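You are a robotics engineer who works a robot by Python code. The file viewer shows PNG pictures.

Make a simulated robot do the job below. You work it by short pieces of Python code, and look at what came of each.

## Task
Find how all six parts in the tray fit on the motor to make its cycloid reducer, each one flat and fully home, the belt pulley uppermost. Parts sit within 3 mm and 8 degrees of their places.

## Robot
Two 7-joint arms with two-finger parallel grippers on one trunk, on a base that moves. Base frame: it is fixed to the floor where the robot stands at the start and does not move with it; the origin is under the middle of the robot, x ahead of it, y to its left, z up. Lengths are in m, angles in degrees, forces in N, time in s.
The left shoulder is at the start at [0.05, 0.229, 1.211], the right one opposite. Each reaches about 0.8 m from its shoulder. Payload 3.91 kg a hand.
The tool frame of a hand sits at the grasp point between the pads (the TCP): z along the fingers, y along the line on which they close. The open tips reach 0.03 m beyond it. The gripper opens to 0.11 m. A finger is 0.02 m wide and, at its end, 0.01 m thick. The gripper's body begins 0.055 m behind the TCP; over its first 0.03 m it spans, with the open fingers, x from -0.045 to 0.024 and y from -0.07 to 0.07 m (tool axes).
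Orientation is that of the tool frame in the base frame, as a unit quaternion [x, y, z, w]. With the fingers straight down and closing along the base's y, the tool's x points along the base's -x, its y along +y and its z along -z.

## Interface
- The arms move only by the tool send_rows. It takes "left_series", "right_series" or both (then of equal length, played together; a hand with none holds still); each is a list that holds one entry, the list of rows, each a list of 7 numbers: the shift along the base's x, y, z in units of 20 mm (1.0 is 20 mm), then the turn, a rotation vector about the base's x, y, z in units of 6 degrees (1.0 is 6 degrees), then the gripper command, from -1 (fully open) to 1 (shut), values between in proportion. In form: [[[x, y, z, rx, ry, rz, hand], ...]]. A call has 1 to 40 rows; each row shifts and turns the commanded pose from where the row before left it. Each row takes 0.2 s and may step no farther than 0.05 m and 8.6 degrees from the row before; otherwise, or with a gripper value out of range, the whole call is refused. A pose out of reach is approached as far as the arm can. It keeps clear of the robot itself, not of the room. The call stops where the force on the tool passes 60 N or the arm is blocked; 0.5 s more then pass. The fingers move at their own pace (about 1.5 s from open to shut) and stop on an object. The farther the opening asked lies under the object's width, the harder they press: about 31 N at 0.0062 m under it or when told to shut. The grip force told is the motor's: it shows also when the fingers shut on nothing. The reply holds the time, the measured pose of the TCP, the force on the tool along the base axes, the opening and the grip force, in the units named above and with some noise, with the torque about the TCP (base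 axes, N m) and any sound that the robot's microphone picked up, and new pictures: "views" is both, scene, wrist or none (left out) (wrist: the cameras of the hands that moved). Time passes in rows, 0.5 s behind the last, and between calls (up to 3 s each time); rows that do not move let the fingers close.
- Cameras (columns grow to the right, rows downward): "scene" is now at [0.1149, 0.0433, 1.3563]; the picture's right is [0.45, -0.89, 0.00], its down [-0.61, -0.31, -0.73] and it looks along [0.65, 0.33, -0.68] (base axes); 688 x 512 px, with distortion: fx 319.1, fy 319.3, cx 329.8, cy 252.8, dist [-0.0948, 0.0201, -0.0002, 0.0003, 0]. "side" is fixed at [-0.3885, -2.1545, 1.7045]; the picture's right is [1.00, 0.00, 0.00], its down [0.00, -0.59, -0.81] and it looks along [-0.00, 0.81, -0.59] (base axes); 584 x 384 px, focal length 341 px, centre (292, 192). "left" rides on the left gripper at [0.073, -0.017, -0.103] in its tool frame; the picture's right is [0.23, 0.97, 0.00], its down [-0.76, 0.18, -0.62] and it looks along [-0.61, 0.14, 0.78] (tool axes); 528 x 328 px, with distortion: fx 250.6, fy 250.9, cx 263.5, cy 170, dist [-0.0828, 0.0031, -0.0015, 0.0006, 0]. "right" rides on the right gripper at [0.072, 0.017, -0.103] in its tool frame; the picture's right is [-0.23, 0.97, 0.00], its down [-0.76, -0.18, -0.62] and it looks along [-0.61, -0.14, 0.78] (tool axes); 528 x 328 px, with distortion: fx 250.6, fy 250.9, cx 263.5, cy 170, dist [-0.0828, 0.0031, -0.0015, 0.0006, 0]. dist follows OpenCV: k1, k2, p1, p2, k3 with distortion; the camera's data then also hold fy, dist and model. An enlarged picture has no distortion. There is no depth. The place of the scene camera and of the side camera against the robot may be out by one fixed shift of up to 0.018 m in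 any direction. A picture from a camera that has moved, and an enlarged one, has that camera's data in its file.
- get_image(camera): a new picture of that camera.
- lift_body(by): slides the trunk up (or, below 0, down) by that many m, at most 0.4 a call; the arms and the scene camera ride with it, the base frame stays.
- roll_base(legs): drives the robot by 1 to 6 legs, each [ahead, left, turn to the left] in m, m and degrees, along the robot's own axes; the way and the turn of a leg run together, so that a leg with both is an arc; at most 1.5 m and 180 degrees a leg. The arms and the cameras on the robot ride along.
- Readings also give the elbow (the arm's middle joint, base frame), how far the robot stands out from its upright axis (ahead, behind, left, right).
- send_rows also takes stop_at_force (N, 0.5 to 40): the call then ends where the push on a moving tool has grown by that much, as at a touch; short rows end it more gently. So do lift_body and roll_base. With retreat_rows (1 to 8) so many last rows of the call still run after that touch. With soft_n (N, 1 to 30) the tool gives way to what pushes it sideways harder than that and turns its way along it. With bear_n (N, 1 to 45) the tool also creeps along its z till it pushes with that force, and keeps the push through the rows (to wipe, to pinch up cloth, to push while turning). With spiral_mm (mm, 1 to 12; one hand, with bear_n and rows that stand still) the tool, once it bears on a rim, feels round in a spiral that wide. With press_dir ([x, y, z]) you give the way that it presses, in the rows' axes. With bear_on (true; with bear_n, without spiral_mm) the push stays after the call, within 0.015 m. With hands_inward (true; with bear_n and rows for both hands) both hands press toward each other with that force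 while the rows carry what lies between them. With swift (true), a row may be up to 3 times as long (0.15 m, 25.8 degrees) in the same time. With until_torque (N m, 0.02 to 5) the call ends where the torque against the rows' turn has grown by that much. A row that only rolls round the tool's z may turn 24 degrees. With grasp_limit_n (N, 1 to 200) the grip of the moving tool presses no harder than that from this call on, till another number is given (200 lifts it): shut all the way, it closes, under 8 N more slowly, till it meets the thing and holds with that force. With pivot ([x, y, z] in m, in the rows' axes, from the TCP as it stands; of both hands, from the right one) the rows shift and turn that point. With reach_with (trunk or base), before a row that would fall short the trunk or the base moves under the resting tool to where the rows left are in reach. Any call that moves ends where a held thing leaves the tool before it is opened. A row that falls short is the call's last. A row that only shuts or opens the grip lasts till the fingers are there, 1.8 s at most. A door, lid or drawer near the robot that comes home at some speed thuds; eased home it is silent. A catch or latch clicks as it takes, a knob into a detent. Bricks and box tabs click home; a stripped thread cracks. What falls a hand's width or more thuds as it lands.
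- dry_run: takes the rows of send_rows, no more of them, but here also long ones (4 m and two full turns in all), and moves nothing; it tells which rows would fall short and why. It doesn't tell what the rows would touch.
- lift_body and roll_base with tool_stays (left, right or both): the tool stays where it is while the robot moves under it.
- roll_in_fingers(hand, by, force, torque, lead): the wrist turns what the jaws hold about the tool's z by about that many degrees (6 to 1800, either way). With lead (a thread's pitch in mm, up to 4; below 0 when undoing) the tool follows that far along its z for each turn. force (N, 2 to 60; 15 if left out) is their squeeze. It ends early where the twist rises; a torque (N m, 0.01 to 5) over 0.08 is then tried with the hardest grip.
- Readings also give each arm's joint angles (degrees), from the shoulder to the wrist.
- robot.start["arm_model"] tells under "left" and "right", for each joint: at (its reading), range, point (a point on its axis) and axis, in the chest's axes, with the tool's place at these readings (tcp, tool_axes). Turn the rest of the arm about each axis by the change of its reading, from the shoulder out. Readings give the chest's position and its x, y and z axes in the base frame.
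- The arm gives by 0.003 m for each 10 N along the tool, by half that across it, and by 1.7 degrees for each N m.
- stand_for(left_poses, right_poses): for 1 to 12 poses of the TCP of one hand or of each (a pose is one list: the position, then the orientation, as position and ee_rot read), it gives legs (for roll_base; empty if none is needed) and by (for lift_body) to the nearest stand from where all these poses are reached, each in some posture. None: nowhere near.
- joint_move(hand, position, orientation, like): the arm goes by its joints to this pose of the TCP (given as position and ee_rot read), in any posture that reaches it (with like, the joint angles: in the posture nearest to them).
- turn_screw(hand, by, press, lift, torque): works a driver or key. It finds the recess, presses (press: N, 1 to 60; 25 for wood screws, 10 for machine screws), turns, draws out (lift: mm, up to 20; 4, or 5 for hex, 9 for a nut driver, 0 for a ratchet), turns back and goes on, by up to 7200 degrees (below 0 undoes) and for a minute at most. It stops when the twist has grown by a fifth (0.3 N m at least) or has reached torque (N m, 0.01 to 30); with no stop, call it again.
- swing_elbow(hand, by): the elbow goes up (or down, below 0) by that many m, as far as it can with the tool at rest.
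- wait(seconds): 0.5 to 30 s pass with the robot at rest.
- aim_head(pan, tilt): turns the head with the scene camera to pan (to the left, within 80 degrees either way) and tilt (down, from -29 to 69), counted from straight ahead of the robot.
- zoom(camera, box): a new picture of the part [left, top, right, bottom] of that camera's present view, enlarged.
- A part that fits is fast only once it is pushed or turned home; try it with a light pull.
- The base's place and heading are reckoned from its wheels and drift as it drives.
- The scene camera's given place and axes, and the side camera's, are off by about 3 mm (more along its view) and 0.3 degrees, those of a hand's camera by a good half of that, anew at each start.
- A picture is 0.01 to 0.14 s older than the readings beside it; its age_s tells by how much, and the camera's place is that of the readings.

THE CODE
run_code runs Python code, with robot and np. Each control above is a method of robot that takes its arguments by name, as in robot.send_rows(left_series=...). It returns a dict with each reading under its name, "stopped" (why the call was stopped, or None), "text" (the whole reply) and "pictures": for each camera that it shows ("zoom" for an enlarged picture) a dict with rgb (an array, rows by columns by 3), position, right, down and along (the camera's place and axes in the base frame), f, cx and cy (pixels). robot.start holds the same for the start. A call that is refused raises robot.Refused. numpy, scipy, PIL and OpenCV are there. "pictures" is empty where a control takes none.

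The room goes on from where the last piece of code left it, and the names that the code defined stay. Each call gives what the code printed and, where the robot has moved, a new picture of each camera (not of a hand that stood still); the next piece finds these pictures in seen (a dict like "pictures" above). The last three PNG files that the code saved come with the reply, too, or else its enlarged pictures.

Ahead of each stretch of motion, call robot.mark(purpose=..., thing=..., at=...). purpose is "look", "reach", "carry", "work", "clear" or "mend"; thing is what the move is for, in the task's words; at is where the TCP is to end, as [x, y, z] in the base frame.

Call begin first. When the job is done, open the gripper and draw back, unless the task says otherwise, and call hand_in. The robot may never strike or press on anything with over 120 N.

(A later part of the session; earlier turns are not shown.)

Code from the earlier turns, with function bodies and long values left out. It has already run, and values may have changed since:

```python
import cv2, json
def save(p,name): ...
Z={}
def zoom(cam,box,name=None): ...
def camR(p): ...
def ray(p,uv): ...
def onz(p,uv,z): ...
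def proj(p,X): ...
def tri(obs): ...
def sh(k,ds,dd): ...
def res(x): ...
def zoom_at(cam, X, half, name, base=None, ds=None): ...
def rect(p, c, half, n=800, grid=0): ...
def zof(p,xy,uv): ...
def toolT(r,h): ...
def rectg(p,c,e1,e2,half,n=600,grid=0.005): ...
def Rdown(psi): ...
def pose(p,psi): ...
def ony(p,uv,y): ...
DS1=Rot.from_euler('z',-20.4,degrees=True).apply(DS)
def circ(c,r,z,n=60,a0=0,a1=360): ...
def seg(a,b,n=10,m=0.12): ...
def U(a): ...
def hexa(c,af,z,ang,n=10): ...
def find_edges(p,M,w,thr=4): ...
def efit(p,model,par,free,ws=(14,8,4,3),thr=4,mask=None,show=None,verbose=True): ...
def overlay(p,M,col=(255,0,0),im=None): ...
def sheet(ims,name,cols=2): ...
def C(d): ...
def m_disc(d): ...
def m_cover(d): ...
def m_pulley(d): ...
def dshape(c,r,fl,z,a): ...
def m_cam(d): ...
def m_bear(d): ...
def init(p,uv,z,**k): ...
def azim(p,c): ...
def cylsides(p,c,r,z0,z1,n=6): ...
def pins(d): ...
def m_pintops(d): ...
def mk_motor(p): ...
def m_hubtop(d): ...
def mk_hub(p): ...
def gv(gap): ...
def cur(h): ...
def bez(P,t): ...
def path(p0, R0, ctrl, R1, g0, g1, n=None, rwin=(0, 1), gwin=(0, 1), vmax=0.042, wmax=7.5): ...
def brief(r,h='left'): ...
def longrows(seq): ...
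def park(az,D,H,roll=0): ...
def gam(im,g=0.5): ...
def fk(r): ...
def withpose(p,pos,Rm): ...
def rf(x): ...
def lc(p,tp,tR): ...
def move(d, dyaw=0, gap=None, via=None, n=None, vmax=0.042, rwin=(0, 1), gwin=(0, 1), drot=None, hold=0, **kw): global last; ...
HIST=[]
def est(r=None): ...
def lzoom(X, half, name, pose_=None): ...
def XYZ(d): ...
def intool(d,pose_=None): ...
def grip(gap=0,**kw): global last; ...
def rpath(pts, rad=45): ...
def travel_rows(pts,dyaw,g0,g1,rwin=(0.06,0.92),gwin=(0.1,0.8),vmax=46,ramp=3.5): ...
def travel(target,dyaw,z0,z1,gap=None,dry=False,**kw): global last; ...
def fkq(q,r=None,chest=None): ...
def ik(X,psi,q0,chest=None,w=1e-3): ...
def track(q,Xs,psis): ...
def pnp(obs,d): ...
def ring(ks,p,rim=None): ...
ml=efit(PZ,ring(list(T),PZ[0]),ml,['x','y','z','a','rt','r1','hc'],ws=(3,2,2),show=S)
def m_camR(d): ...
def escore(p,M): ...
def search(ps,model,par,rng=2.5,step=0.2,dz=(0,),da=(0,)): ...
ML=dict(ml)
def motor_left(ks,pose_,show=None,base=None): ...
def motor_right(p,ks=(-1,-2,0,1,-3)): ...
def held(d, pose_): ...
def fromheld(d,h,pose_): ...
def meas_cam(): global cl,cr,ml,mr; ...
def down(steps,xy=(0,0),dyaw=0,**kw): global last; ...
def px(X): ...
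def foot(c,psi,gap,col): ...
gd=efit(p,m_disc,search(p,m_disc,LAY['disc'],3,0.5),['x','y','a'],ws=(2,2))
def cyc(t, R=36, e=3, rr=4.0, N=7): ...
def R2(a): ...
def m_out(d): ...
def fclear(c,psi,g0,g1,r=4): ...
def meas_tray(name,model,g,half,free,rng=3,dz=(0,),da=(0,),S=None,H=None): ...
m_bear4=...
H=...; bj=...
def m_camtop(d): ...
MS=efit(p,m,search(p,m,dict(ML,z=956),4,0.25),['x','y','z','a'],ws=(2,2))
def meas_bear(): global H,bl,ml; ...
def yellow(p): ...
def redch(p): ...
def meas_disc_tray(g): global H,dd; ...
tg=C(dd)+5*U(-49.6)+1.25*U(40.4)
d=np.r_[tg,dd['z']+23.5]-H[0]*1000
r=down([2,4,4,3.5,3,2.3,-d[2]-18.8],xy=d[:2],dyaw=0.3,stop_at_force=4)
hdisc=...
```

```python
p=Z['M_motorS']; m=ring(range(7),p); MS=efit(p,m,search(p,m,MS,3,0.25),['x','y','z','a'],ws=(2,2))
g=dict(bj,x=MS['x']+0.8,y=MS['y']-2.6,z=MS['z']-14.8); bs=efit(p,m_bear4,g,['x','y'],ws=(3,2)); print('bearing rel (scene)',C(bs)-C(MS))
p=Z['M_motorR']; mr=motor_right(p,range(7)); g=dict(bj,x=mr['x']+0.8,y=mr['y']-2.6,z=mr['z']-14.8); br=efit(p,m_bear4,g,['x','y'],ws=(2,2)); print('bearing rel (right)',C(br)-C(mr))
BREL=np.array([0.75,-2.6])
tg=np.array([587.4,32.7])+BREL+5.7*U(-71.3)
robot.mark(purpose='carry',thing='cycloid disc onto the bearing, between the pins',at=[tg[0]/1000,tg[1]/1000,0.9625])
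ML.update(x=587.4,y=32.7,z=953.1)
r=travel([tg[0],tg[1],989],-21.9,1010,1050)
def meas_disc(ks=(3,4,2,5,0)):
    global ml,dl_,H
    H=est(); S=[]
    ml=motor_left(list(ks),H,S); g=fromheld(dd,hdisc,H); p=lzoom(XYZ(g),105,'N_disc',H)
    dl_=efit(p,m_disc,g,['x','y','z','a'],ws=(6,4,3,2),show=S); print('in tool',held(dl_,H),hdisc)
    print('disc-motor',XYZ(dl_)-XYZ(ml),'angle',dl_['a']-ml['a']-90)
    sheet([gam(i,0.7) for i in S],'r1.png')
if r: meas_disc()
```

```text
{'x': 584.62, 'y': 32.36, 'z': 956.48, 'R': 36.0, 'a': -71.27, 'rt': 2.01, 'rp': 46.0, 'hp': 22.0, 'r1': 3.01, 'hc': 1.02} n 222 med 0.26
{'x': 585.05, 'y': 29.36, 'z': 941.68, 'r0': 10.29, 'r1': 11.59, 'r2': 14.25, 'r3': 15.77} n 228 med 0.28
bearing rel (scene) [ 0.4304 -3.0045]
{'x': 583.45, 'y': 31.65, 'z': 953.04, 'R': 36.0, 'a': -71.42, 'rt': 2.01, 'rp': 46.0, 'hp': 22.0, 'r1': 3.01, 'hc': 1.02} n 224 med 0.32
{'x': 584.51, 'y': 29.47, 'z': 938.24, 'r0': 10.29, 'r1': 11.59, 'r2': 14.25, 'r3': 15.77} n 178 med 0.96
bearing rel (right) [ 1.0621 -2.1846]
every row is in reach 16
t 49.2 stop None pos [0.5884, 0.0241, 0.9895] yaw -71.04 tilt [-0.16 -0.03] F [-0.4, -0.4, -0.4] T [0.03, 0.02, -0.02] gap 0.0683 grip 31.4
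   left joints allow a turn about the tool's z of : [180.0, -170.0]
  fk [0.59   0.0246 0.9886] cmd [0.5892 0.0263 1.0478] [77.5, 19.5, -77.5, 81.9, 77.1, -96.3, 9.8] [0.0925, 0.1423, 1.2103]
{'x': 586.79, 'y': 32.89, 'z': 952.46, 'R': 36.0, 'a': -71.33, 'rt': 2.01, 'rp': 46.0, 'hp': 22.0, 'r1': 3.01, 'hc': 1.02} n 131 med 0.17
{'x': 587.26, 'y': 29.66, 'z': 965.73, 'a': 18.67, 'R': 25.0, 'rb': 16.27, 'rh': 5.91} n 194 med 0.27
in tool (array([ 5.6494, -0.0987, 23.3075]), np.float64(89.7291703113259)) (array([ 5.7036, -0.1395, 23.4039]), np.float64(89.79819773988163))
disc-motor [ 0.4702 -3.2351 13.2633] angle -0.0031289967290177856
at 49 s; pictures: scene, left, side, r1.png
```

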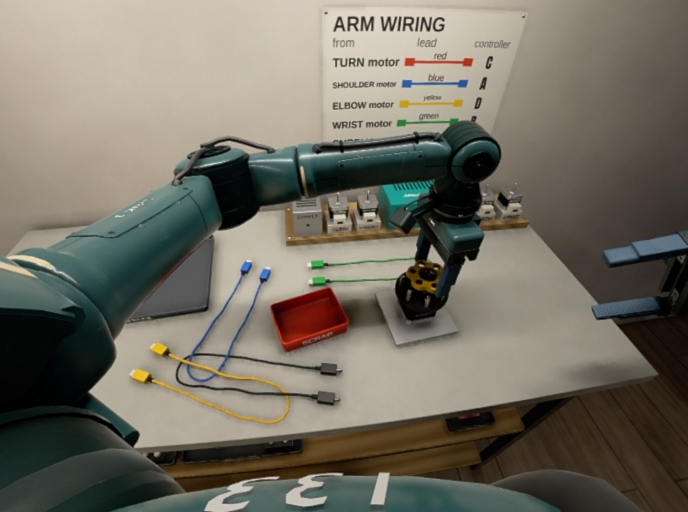

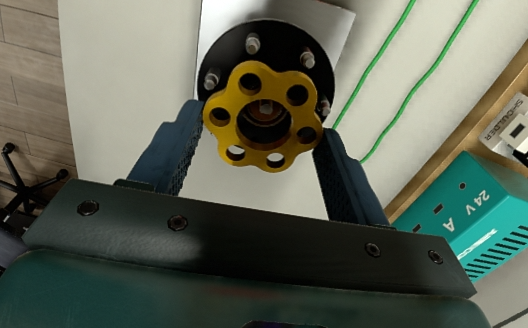

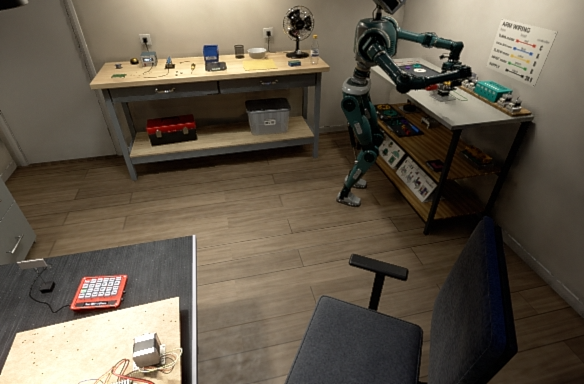

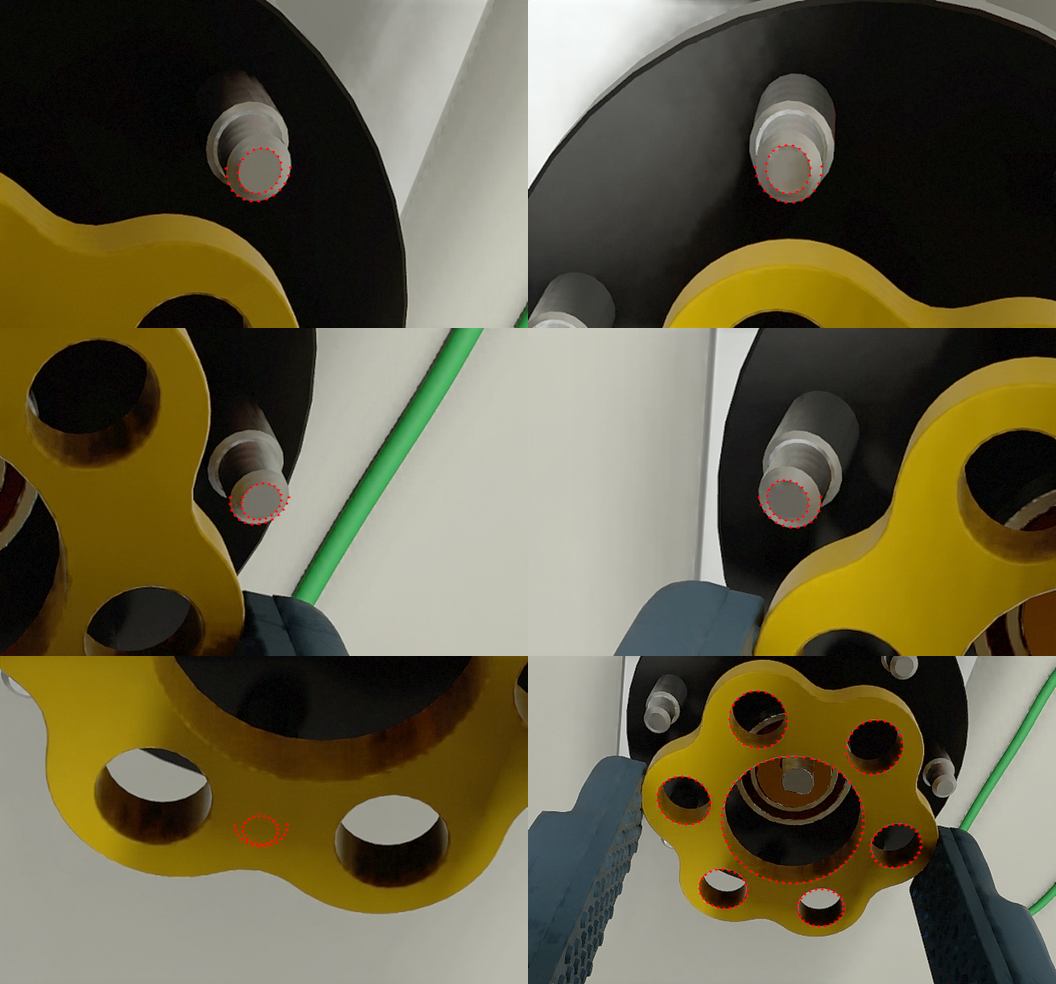

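```python
r=down([2,4,4,2.2],xy=(0.25,0.35),stop_at_force=5)
meas_disc()
S=[]
p=lzoom(np.r_[C(ml)+BREL,ml['z']-12],56,'N_b',H)
g=dict(bj,x=ml['x']+0.7,y=ml['y']-2.8,z=ml['z']-14.8)
mb=lambda d:np.vstack([circ(C(d),d[k],d['z'],40,-160,15) for k in('r1','r2','r3')])
b_=efit(p,mb,g,['x','y'],ws=(3,2),show=S); print('bearing rel',C(b_)-C(ml)); sheet([gam(S[0],0.7)],'r2.png')
```

```text
t 50.4 stop None pos [0.5889, 0.0252, 0.9775] yaw -71.04 tilt [-0.16 -0.03] F [0.1, 0.4, -0.4] T [0.0, -0.01, 0.0] gap 0.0683 grip 31.4
   left joints allow a turn about the tool's z of : [180.0, -170.0]
  fk [0.5896 0.0248 0.9761] sank 12.2
{'x': 586.98, 'y': 33.05, 'z': 952.42, 'R': 36.0, 'a': -71.29, 'rt': 2.01, 'rp': 46.0, 'hp': 22.0, 'r1': 3.01, 'hc': 1.02} n 160 med 0.21
{'x': 587.29, 'y': 30.37, 'z': 953.64, 'a': 18.68, 'R': 25.0, 'rb': 16.27, 'rh': 5.91} n 203 med 0.22
in tool (array([ 5.7196, -0.1049, 23.187 ]), np.float64(89.75183659610747)) (array([ 5.7036, -0.1395, 23.4039]), np.float64(89.79819773988163))
disc-motor [ 0.3074 -2.6886  1.2114] angle -0.02576504245851652
{'x': 587.75, 'y': 30.14, 'z': 937.62, 'r0': 10.29, 'r1': 11.59, 'r2': 14.25, 'r3': 15.77} n 118 med 0.27
bearing rel [ 0.7686 -2.9124]
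at 50 s; pictures: scene, left, side, r1.png, r2.png
```

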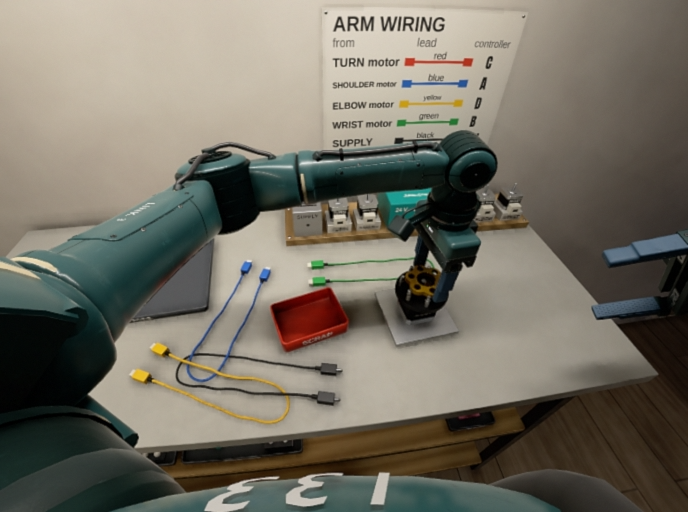

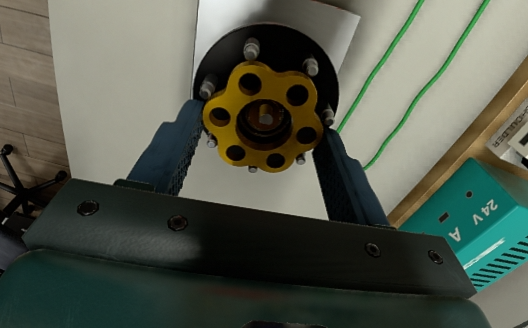

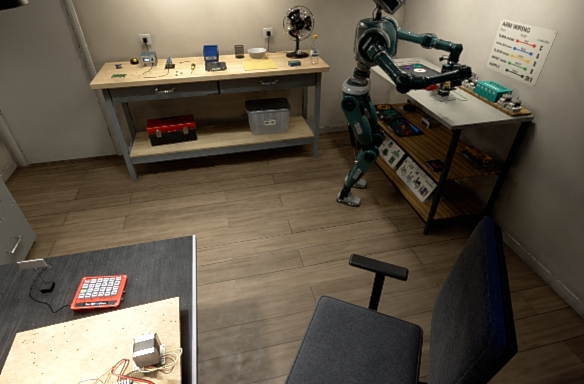

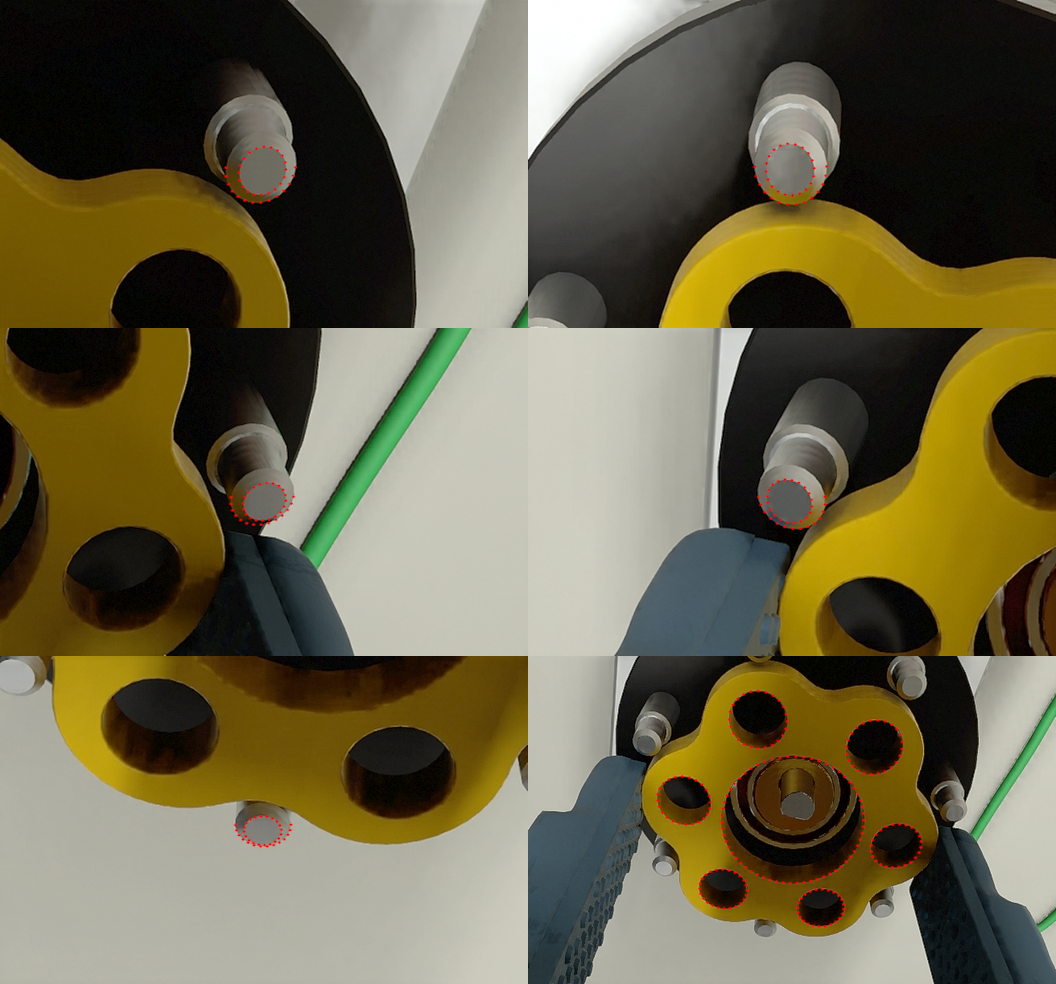

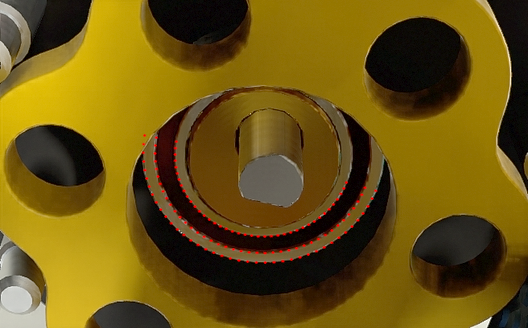

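```python
robot.mark(purpose='work',thing='press the cycloid disc home over the bearing',at=[0.5895,0.025,0.9615])
r=down([0.8,1.2,1.5,2,2,1.2,1.2,1.5,2,2,1.3,1.1],xy=(0.55,-0.15),stop_at_force=7)
meas_disc()
```

```text
t 53.0 stop stopped in row 10 (left hand): the force on the tool changed by as much as was asked; the commanded pose now lies on the row's line, as far along as the tool got pos [0.5891, 0.0251, 0.9706] yaw -71.04 tilt [-0.16 -0.03] F [-0.8, 0.4, -0.4] T [-0.02, 0.03, -0.02] gap 0.0683 grip 31.4
   left joints allow a turn about the tool's z of : [180.0, -170.0]
   stopped in row 10 (left hand) : the force on the tool changed by as much as was asked; the commanded pose now lies on the row's line, as far along as the tool got
  fk [0.5903 0.0247 0.9681] sank 7.5
{'x': 586.59, 'y': 33.0, 'z': 953.43, 'R': 36.0, 'a': -71.28, 'rt': 2.01, 'rp': 46.0, 'hp': 22.0, 'r1': 3.01, 'hc': 1.02} n 161 med 0.23
{'x': 587.67, 'y': 30.28, 'z': 946.17, 'a': 18.69, 'R': 25.0, 'rb': 16.27, 'rh': 5.91} n 203 med 0.19
in tool (array([ 5.7236, -0.1116, 23.1673]), np.float64(89.76015318789212)) (array([ 5.7036, -0.1395, 23.4039]), np.float64(89.79819773988163))
disc-motor [ 1.0818 -2.7192 -7.2687] angle -0.037595860491549615
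at 53 s; pictures: scene, left, side, r1.png
```

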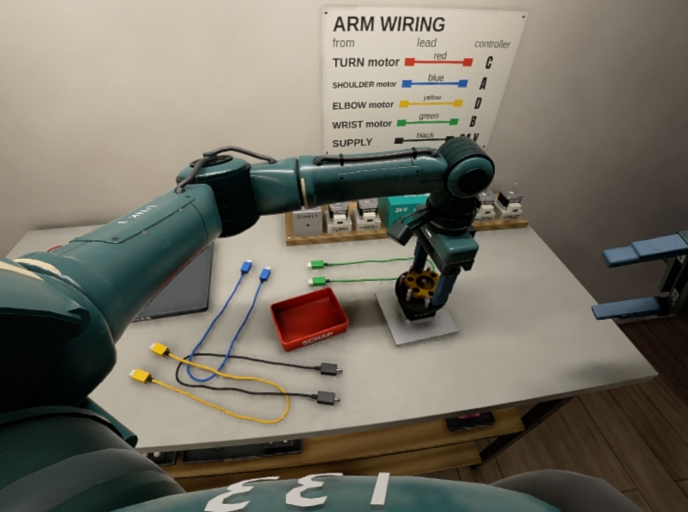

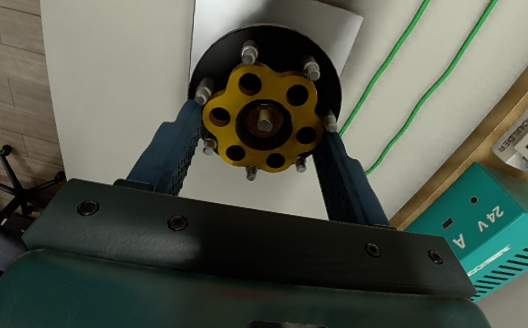

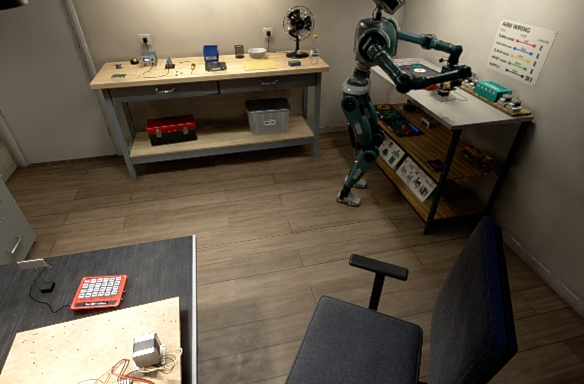

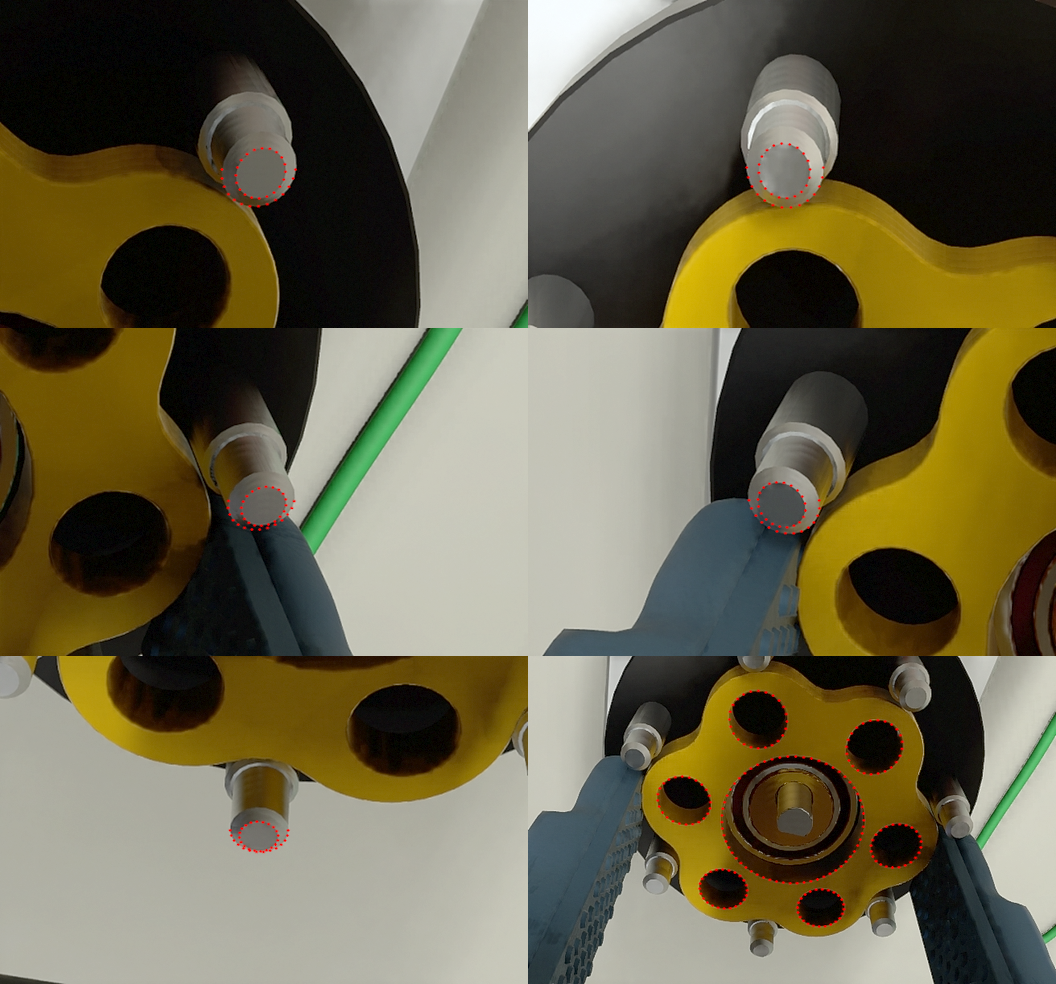

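```python
S=[]
p=lzoom(np.r_[C(ml)+BREL,ml['z']-12],56,'N_b',H)
g=dict(bj,x=ml['x']+0.7,y=ml['y']-2.9,z=dl_['z']-7.6)
mb=lambda d:np.vstack([circ(C(d),d[k],d['z'],50,-175,30) for k in('r1','r2','r3')])
b_=efit(p,mb,g,['x','y'],ws=(4,3,2),show=S); off=C(b_)-C(dl_); print('bearing rel',C(b_)-C(ml),'off',off); sheet([gam(S[0],0.7)],'r2.png')
if np.linalg.norm(off)<0.9:
    r=down([0,0.8,1.2,1.5,2,1.5,1.2,1.1],xy=off,stop_at_force=7)
    meas_disc()
```

```text
{'x': 587.39, 'y': 30.03, 'z': 938.57, 'r0': 10.29, 'r1': 11.59, 'r2': 14.25, 'r3': 15.77} n 134 med 0.28
bearing rel [ 0.796  -2.9652] off [-0.2857 -0.246 ]
t 54.7 stop stopped in row 6 (left hand): the force on the tool changed by as much as was asked; the commanded pose now lies on the row's line, as far along as the tool got pos [0.5891, 0.025, 0.9706] yaw -71.04 tilt [-0.16 -0.03] F [-0.1, -0.2, 0.8] T [-0.03, -0.01, 0.01] gap 0.0683 grip 30.6
   left joints allow a turn about the tool's z of : [180.0, -170.0]
   stopped in row 6 (left hand) : the force on the tool changed by as much as was asked; the commanded pose now lies on the row's line, as far along as the tool got
  fk [0.5908 0.0246 0.9686] sank -0.3
{'x': 586.99, 'y': 32.83, 'z': 953.72, 'R': 36.0, 'a': -71.29, 'rt': 2.01, 'rp': 46.0, 'hp': 22.0, 'r1': 3.01, 'hc': 1.02} n 157 med 0.15
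{'x': 587.95, 'y': 30.16, 'z': 946.48, 'a': 18.7, 'R': 25.0, 'rb': 16.27, 'rh': 5.91} n 204 med 0.18
in tool (array([ 5.7527, -0.1187, 23.1127]), np.float64(89.75441257115557)) (array([ 5.7036, -0.1395, 23.4039]), np.float64(89.79819773988163))
disc-motor [ 0.9579 -2.667  -7.245 ] angle -0.012120034097947041
at 55 s; pictures: scene, side, r2.png, r1.png
```

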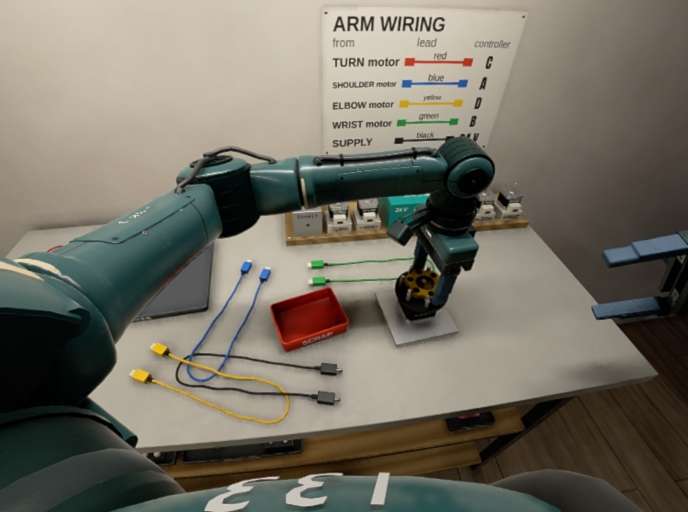

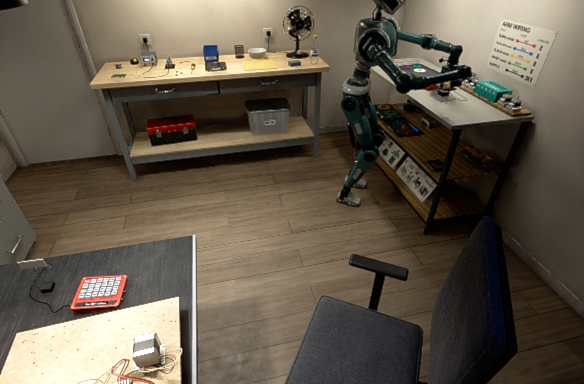

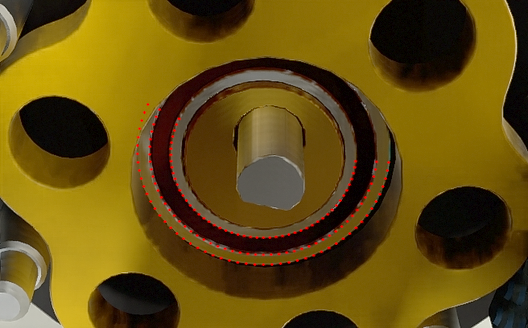

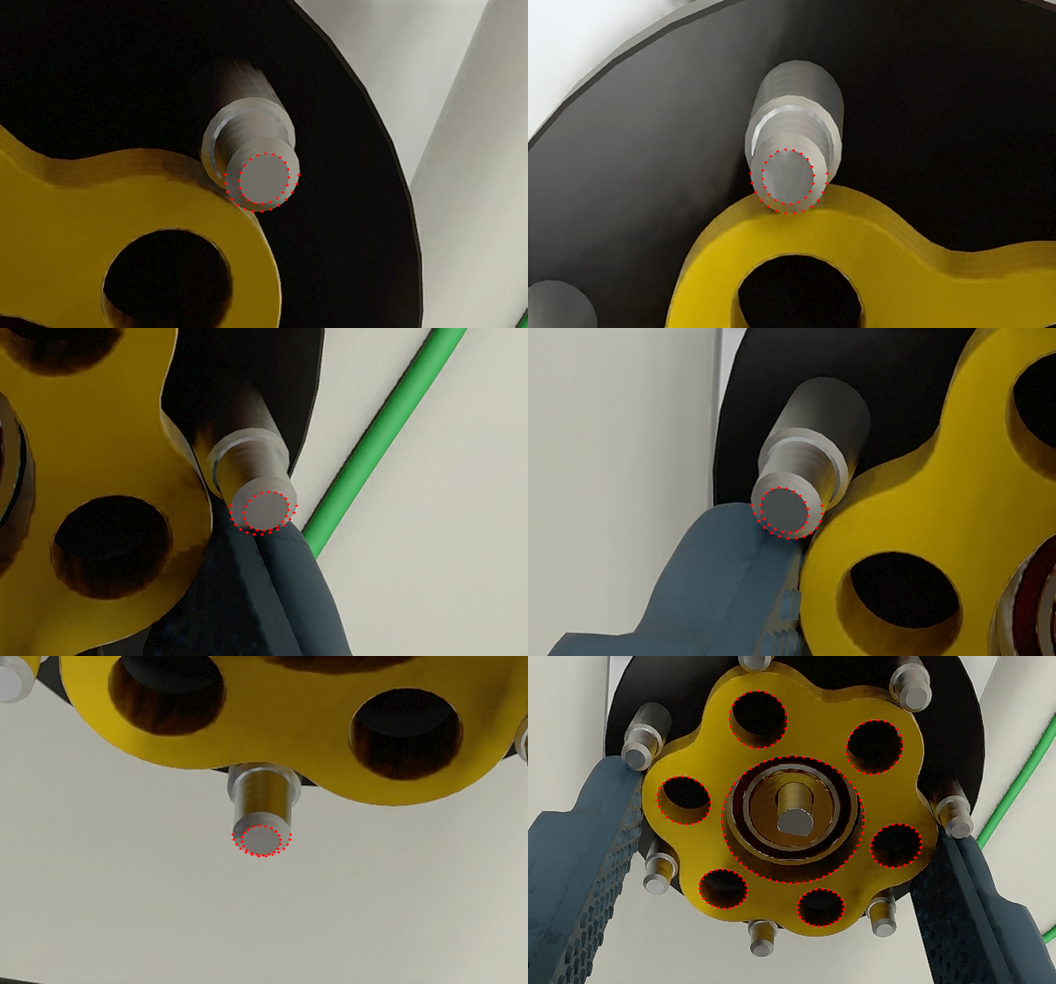

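```python
S=[]
p=lzoom(np.r_[C(ml)+BREL,ml['z']-13],44,'N_b',H)
g=dict(bj,x=ml['x']+0.7,y=ml['y']-2.9,z=dl_['z']-7.6)
b_=efit(p,mb,g,['x','y'],ws=(4,3,2)); print('off',C(b_)-C(dl_))
b2_=efit(redch(p),lambda d:np.vstack([circ(C(d),d[k],d['z'],50,-200,40) for k in('r1','r2')]),g,['x','y','r1','r2'],ws=(4,3,2)); print('off',C(b2_)-C(dl_))
a=gam(rect(p,np.r_[C(dl_),dl_['z']-7.6]/1000,0.02,700),0.5); cv2.circle(a,(350,350),int(16.27*17.5),(0,255,255),1)
q=zoom_at('scene',[0.586,0.030,0.945],30,'N_S',ds=DS1)
m=ring(range(7),q); ms=efit(q,m,search(q,m,MS,2,0.25),['x','y','a'],ws=(2,2))
g=dict(dl_); g.update(zip('xyz',XYZ(dl_)-XYZ(ml)+XYZ(ms))); ds_=efit(q,m_disc,g,['x','y','a'],ws=(3,2)); print('scene disc rel',C(ds_)-C(ms))
g=dict(bj,x=ms['x']+0.6,y=ms['y']-2.9,z=ds_['z']-7.6); bs=efit(q,lambda d:np.vstack([circ(C(d),d[k],d['z'],50,-100,90) for k in('r1','r2','r3')]),g,['x','y'],ws=(3,2)); print('scene off',C(bs)-C(ds_))
sheet([a,gam(q['rgb'],0.6)],'r1.png')
```

```text
{'x': 587.82, 'y': 29.77, 'z': 938.88, 'r0': 10.29, 'r1': 11.59, 'r2': 14.25, 'r3': 15.77} n 140 med 0.35
off [-0.1256 -0.3853]
{'x': 587.75, 'y': 29.75, 'z': 938.88, 'r0': 10.29, 'r1': 11.61, 'r2': 13.93, 'r3': 15.77} n 96 med 0.35
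off [-0.1987 -0.4126]
{'x': 584.65, 'y': 32.51, 'z': 956.48, 'R': 36.0, 'a': -71.3, 'rt': 2.01, 'rp': 46.0, 'hp': 22.0, 'r1': 3.01, 'hc': 1.02} n 163 med 0.21
{'x': 585.72, 'y': 29.81, 'z': 949.24, 'a': 18.73, 'R': 25.0, 'rb': 16.27, 'rh': 5.91} n 173 med 0.26
scene disc rel [ 1.0768 -2.7017]
{'x': 585.26, 'y': 29.34, 'z': 941.64, 'r0': 10.29, 'r1': 11.59, 'r2': 14.25, 'r3': 15.77} n 126 med 0.21
scene off [-0.4653 -0.4666]
at 55 s; pictures: r1.png
```

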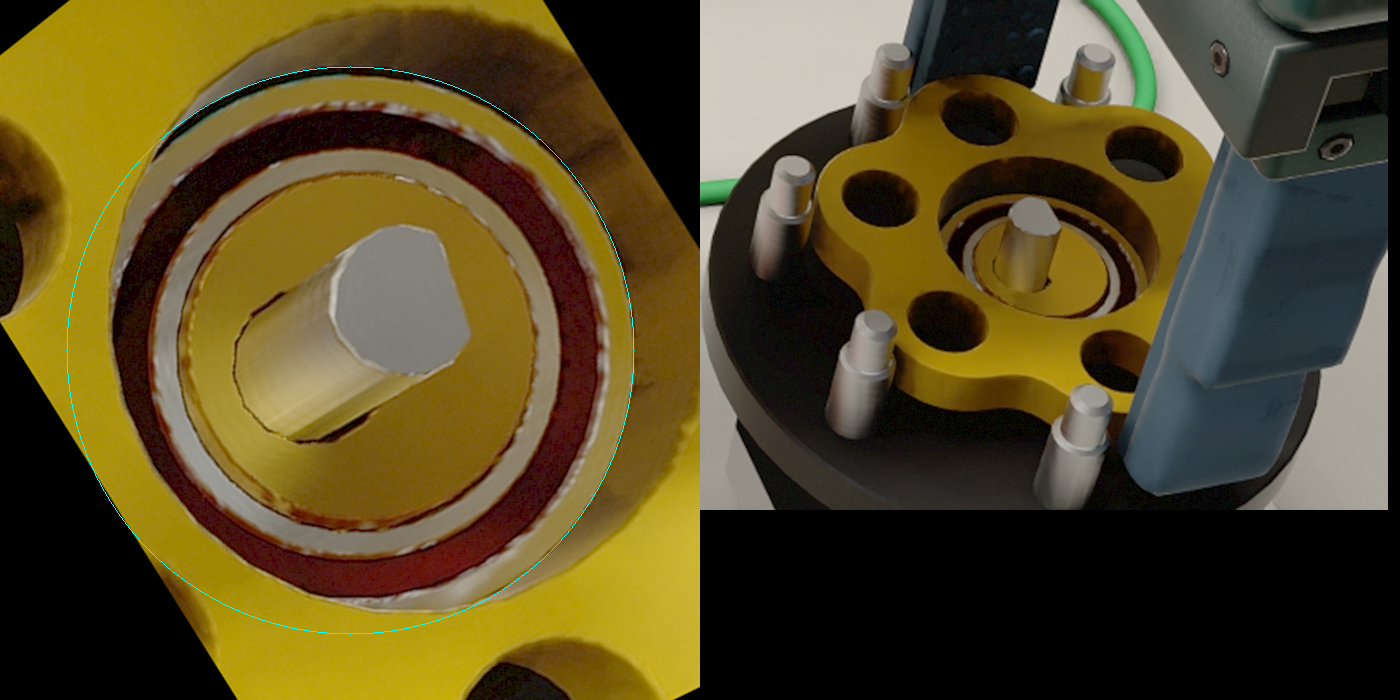

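```python
r=down([-0.4,0,0.8,1.2,1.5,2,1.8,1.3,1.1],xy=(-0.35,-0.48),stop_at_force=7)
meas_disc()
```

```text
t 56.6 stop stopped in row 7 (left hand): the force on the tool changed by as much as was asked; the commanded pose now lies on the row's line, as far along as the tool got pos [0.5891, 0.0241, 0.9696] yaw -71.04 tilt [-0.16 -0.03] F [-0.4, 0.7, -0.7] T [0.01, -0.01, -0.01] gap 0.0683 grip 31.4
   left joints allow a turn about the tool's z of : [180.0, -170.0]
   stopped in row 7 (left hand) : the force on the tool changed by as much as was asked; the commanded pose now lies on the row's line, as far along as the tool got
  fk [0.5901 0.0243 0.9678] sank 0.9
{'x': 586.98, 'y': 32.81, 'z': 953.25, 'R': 36.0, 'a': -71.28, 'rt': 2.01, 'rp': 46.0, 'hp': 22.0, 'r1': 3.01, 'hc': 1.02} n 156 med 0.14
{'x': 587.58, 'y': 29.6, 'z': 945.56, 'a': 18.7, 'R': 25.0, 'rb': 16.27, 'rh': 5.91} n 204 med 0.17
in tool (array([ 5.7383, -0.1051, 23.1419]), np.float64(89.7532643290946)) (array([ 5.7036, -0.1395, 23.4039]), np.float64(89.79819773988163))
disc-motor [ 0.5939 -3.2111 -7.6888] angle -0.022912810182845078
at 57 s; pictures: scene, side, r1.png
```

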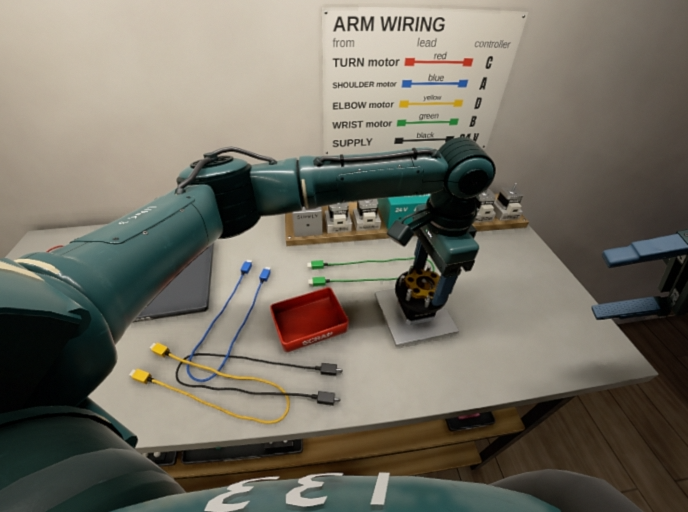

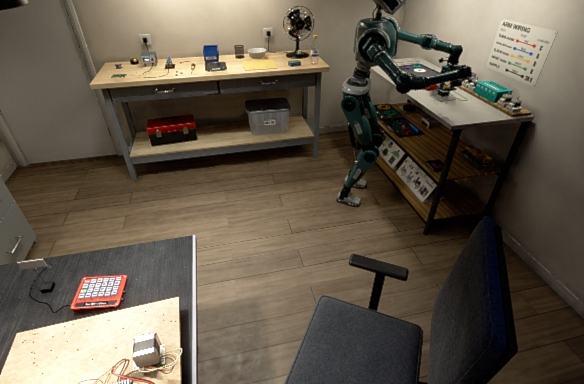

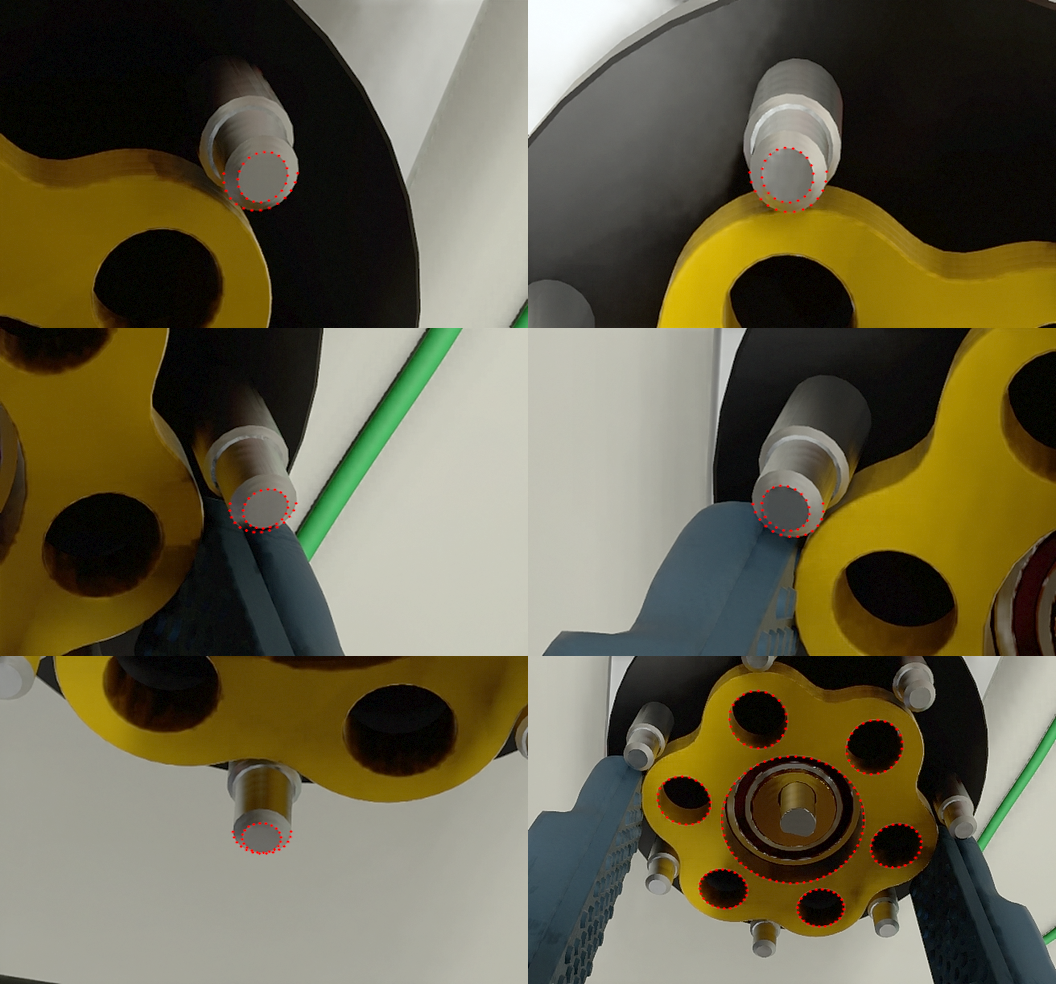

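```python
def gapcheck():
    global ms,ds_,bs,b_
    p=lzoom(np.r_[C(ml)+BREL,ml['z']-13],44,'N_b',H)
    g=dict(bj,x=ml['x']+0.7,y=ml['y']-2.9,z=ml['z']-14.85)
    b_=efit(p,mb,g,['x','y'],ws=(4,3,2)); print('off',C(b_)-C(dl_),'rel',C(b_)-C(ml))
    a=gam(rect(p,np.r_[C(dl_),ml['z']-14.85]/1000,0.02,700),0.5); cv2.circle(a,(350,350),int(16.27*17.5),(0,255,255),1)
    q=zoom_at('scene',[0.586,0.030,0.945],30,'N_S',ds=DS1)
    m=ring(range(7),q); ms=efit(q,m,search(q,m,MS,2,0.25),['x','y','a'],ws=(2,2))
    g=dict(dl_); g.update(zip('xyz',XYZ(dl_)-XYZ(ml)+XYZ(ms))); ds_=efit(q,m_disc,g,['x','y','a'],ws=(3,2)); print('scene disc rel',C(ds_)-C(ms))
    g=dict(bj,x=ms['x']+0.6,y=ms['y']-2.9,z=ms['z']-14.85); bs=efit(q,lambda d:np.vstack([circ(C(d),d[k],d['z'],50,-100,90) for k in('r1','r2','r3')]),g,['x','y'],ws=(3,2)); print('scene off',C(bs)-C(ds_))
    w=zoom_at('right',[0.584,0.031,0.942],46,'N_R')
    sheet([a,gam(q['rgb'],0.6),gam(p['rgb'],0.5),gam(w['rgb'],0.5)],'r2.png')
gapcheck()
```

```text
{'x': 587.74, 'y': 29.81, 'z': 938.4, 'r0': 10.29, 'r1': 11.59, 'r2': 14.25, 'r3': 15.77} n 144 med 0.54
off [0.1598 0.2083] rel [ 0.7538 -3.0028]
{'x': 584.54, 'y': 32.49, 'z': 956.48, 'R': 36.0, 'a': -71.31, 'rt': 2.01, 'rp': 46.0, 'hp': 22.0, 'r1': 3.01, 'hc': 1.02} n 166 med 0.19
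{'x': 585.27, 'y': 29.24, 'z': 948.79, 'a': 18.68, 'R': 25.0, 'rb': 16.27, 'rh': 5.91} n 177 med 0.3
scene disc rel [ 0.7283 -3.2487]
{'x': 585.06, 'y': 29.31, 'z': 941.63, 'r0': 10.29, 'r1': 11.59, 'r2': 14.25, 'r3': 15.77} n 126 med 0.29
scene off [-0.2068  0.0725]
at 57 s; pictures: r2.png
```

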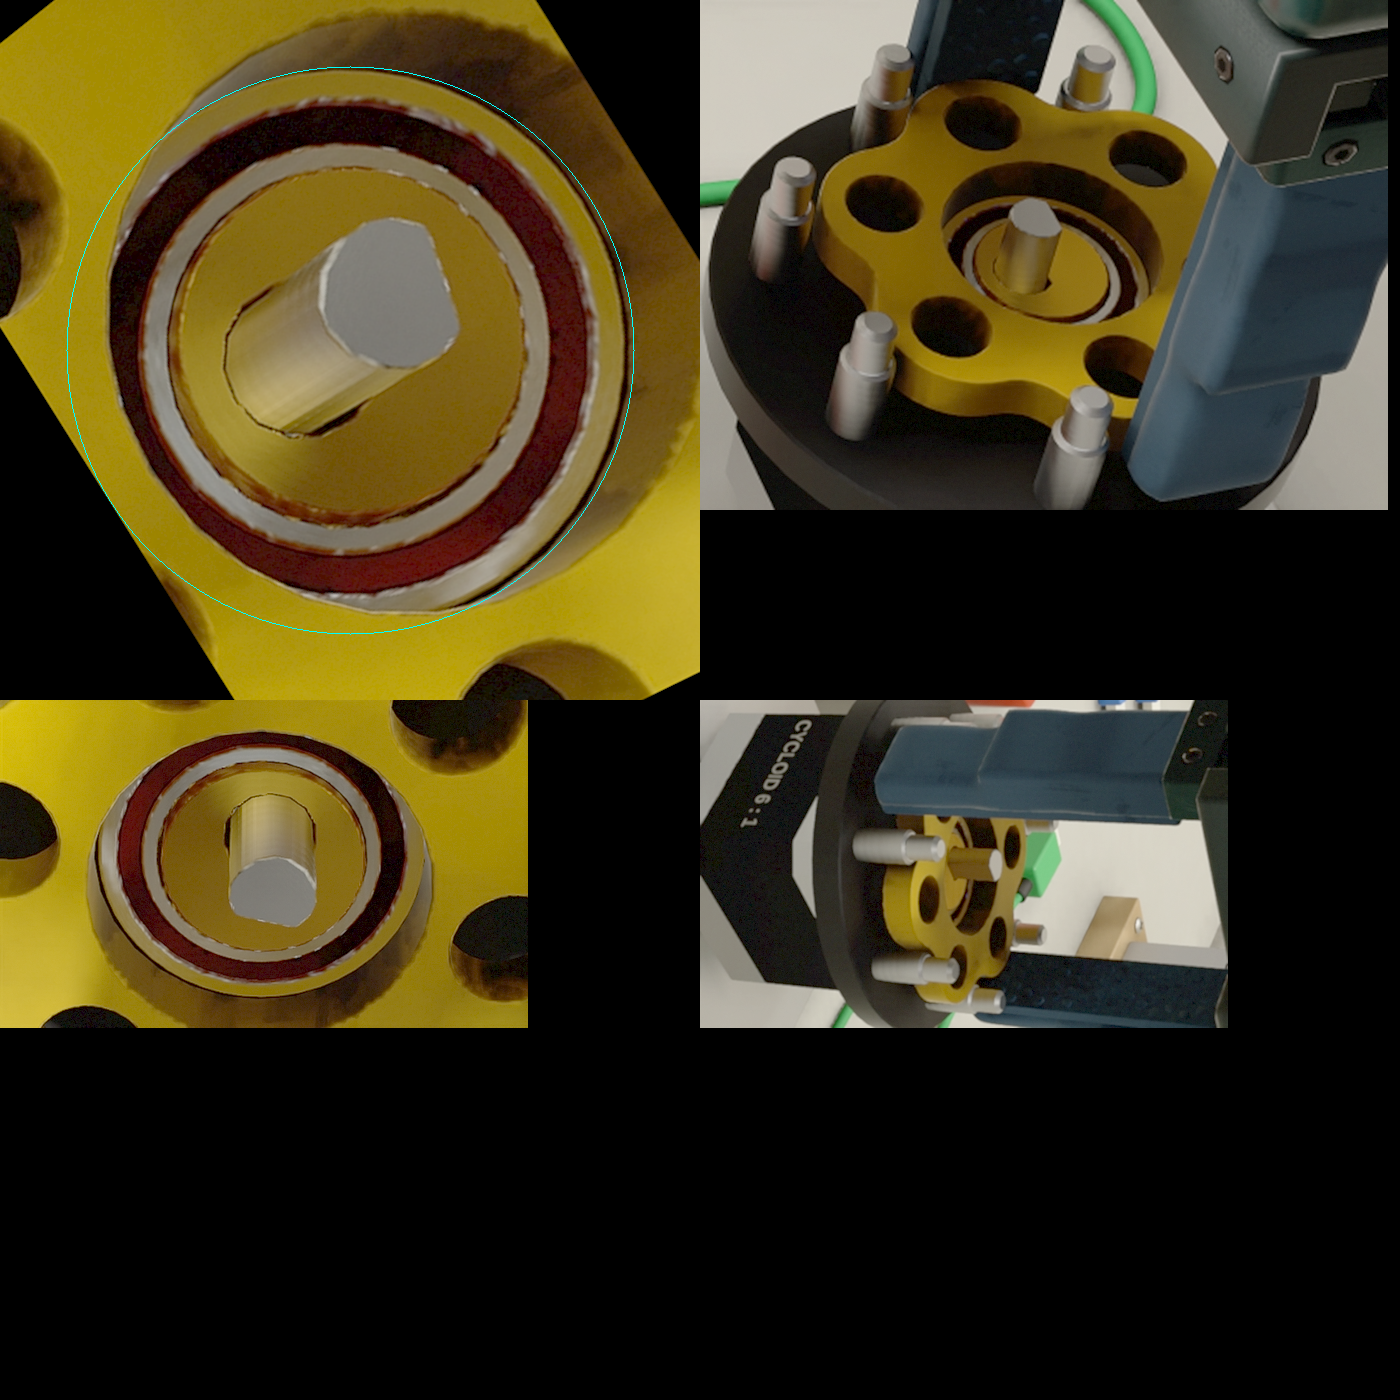

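```python
r=down([0.3,1,1.2,1.5,1.5,1.2,0,0],xy=(0.05,0.18),stop_at_force=20)
meas_disc()
```

```text
t 58.3 stop None pos [0.5897, 0.0245, 0.9618] yaw -71.04 tilt [-0.16 -0.03] F [0.1, -0.4, 1.1] T [-0.01, -0.03, -0.02] gap 0.0683 grip 31.6
   left_mean force : [-0.42, 0.0, -0.23]
   right_mean force : [0.08, -0.16, 0.0]
   left joints allow a turn about the tool's z of : [180.0, -170.0]
  fk [0.59   0.0246 0.961 ] sank 7.3
{'x': 587.32, 'y': 33.0, 'z': 952.49, 'R': 36.0, 'a': -71.27, 'rt': 2.01, 'rp': 46.0, 'hp': 22.0, 'r1': 3.01, 'hc': 1.02} n 155 med 0.23
{'x': 587.84, 'y': 29.88, 'z': 938.23, 'a': 18.69, 'R': 25.0, 'rb': 16.27, 'rh': 5.91} n 200 med 0.21
in tool (array([ 5.7019, -0.1166, 23.1688]), np.float64(89.75403449160504)) (array([ 5.7036, -0.1395, 23.4039]), np.float64(89.79819773988163))
disc-motor [  0.5156  -3.1134 -14.2572] angle -0.03988867929390949
at 58 s; pictures: scene, left, side, r1.png
```

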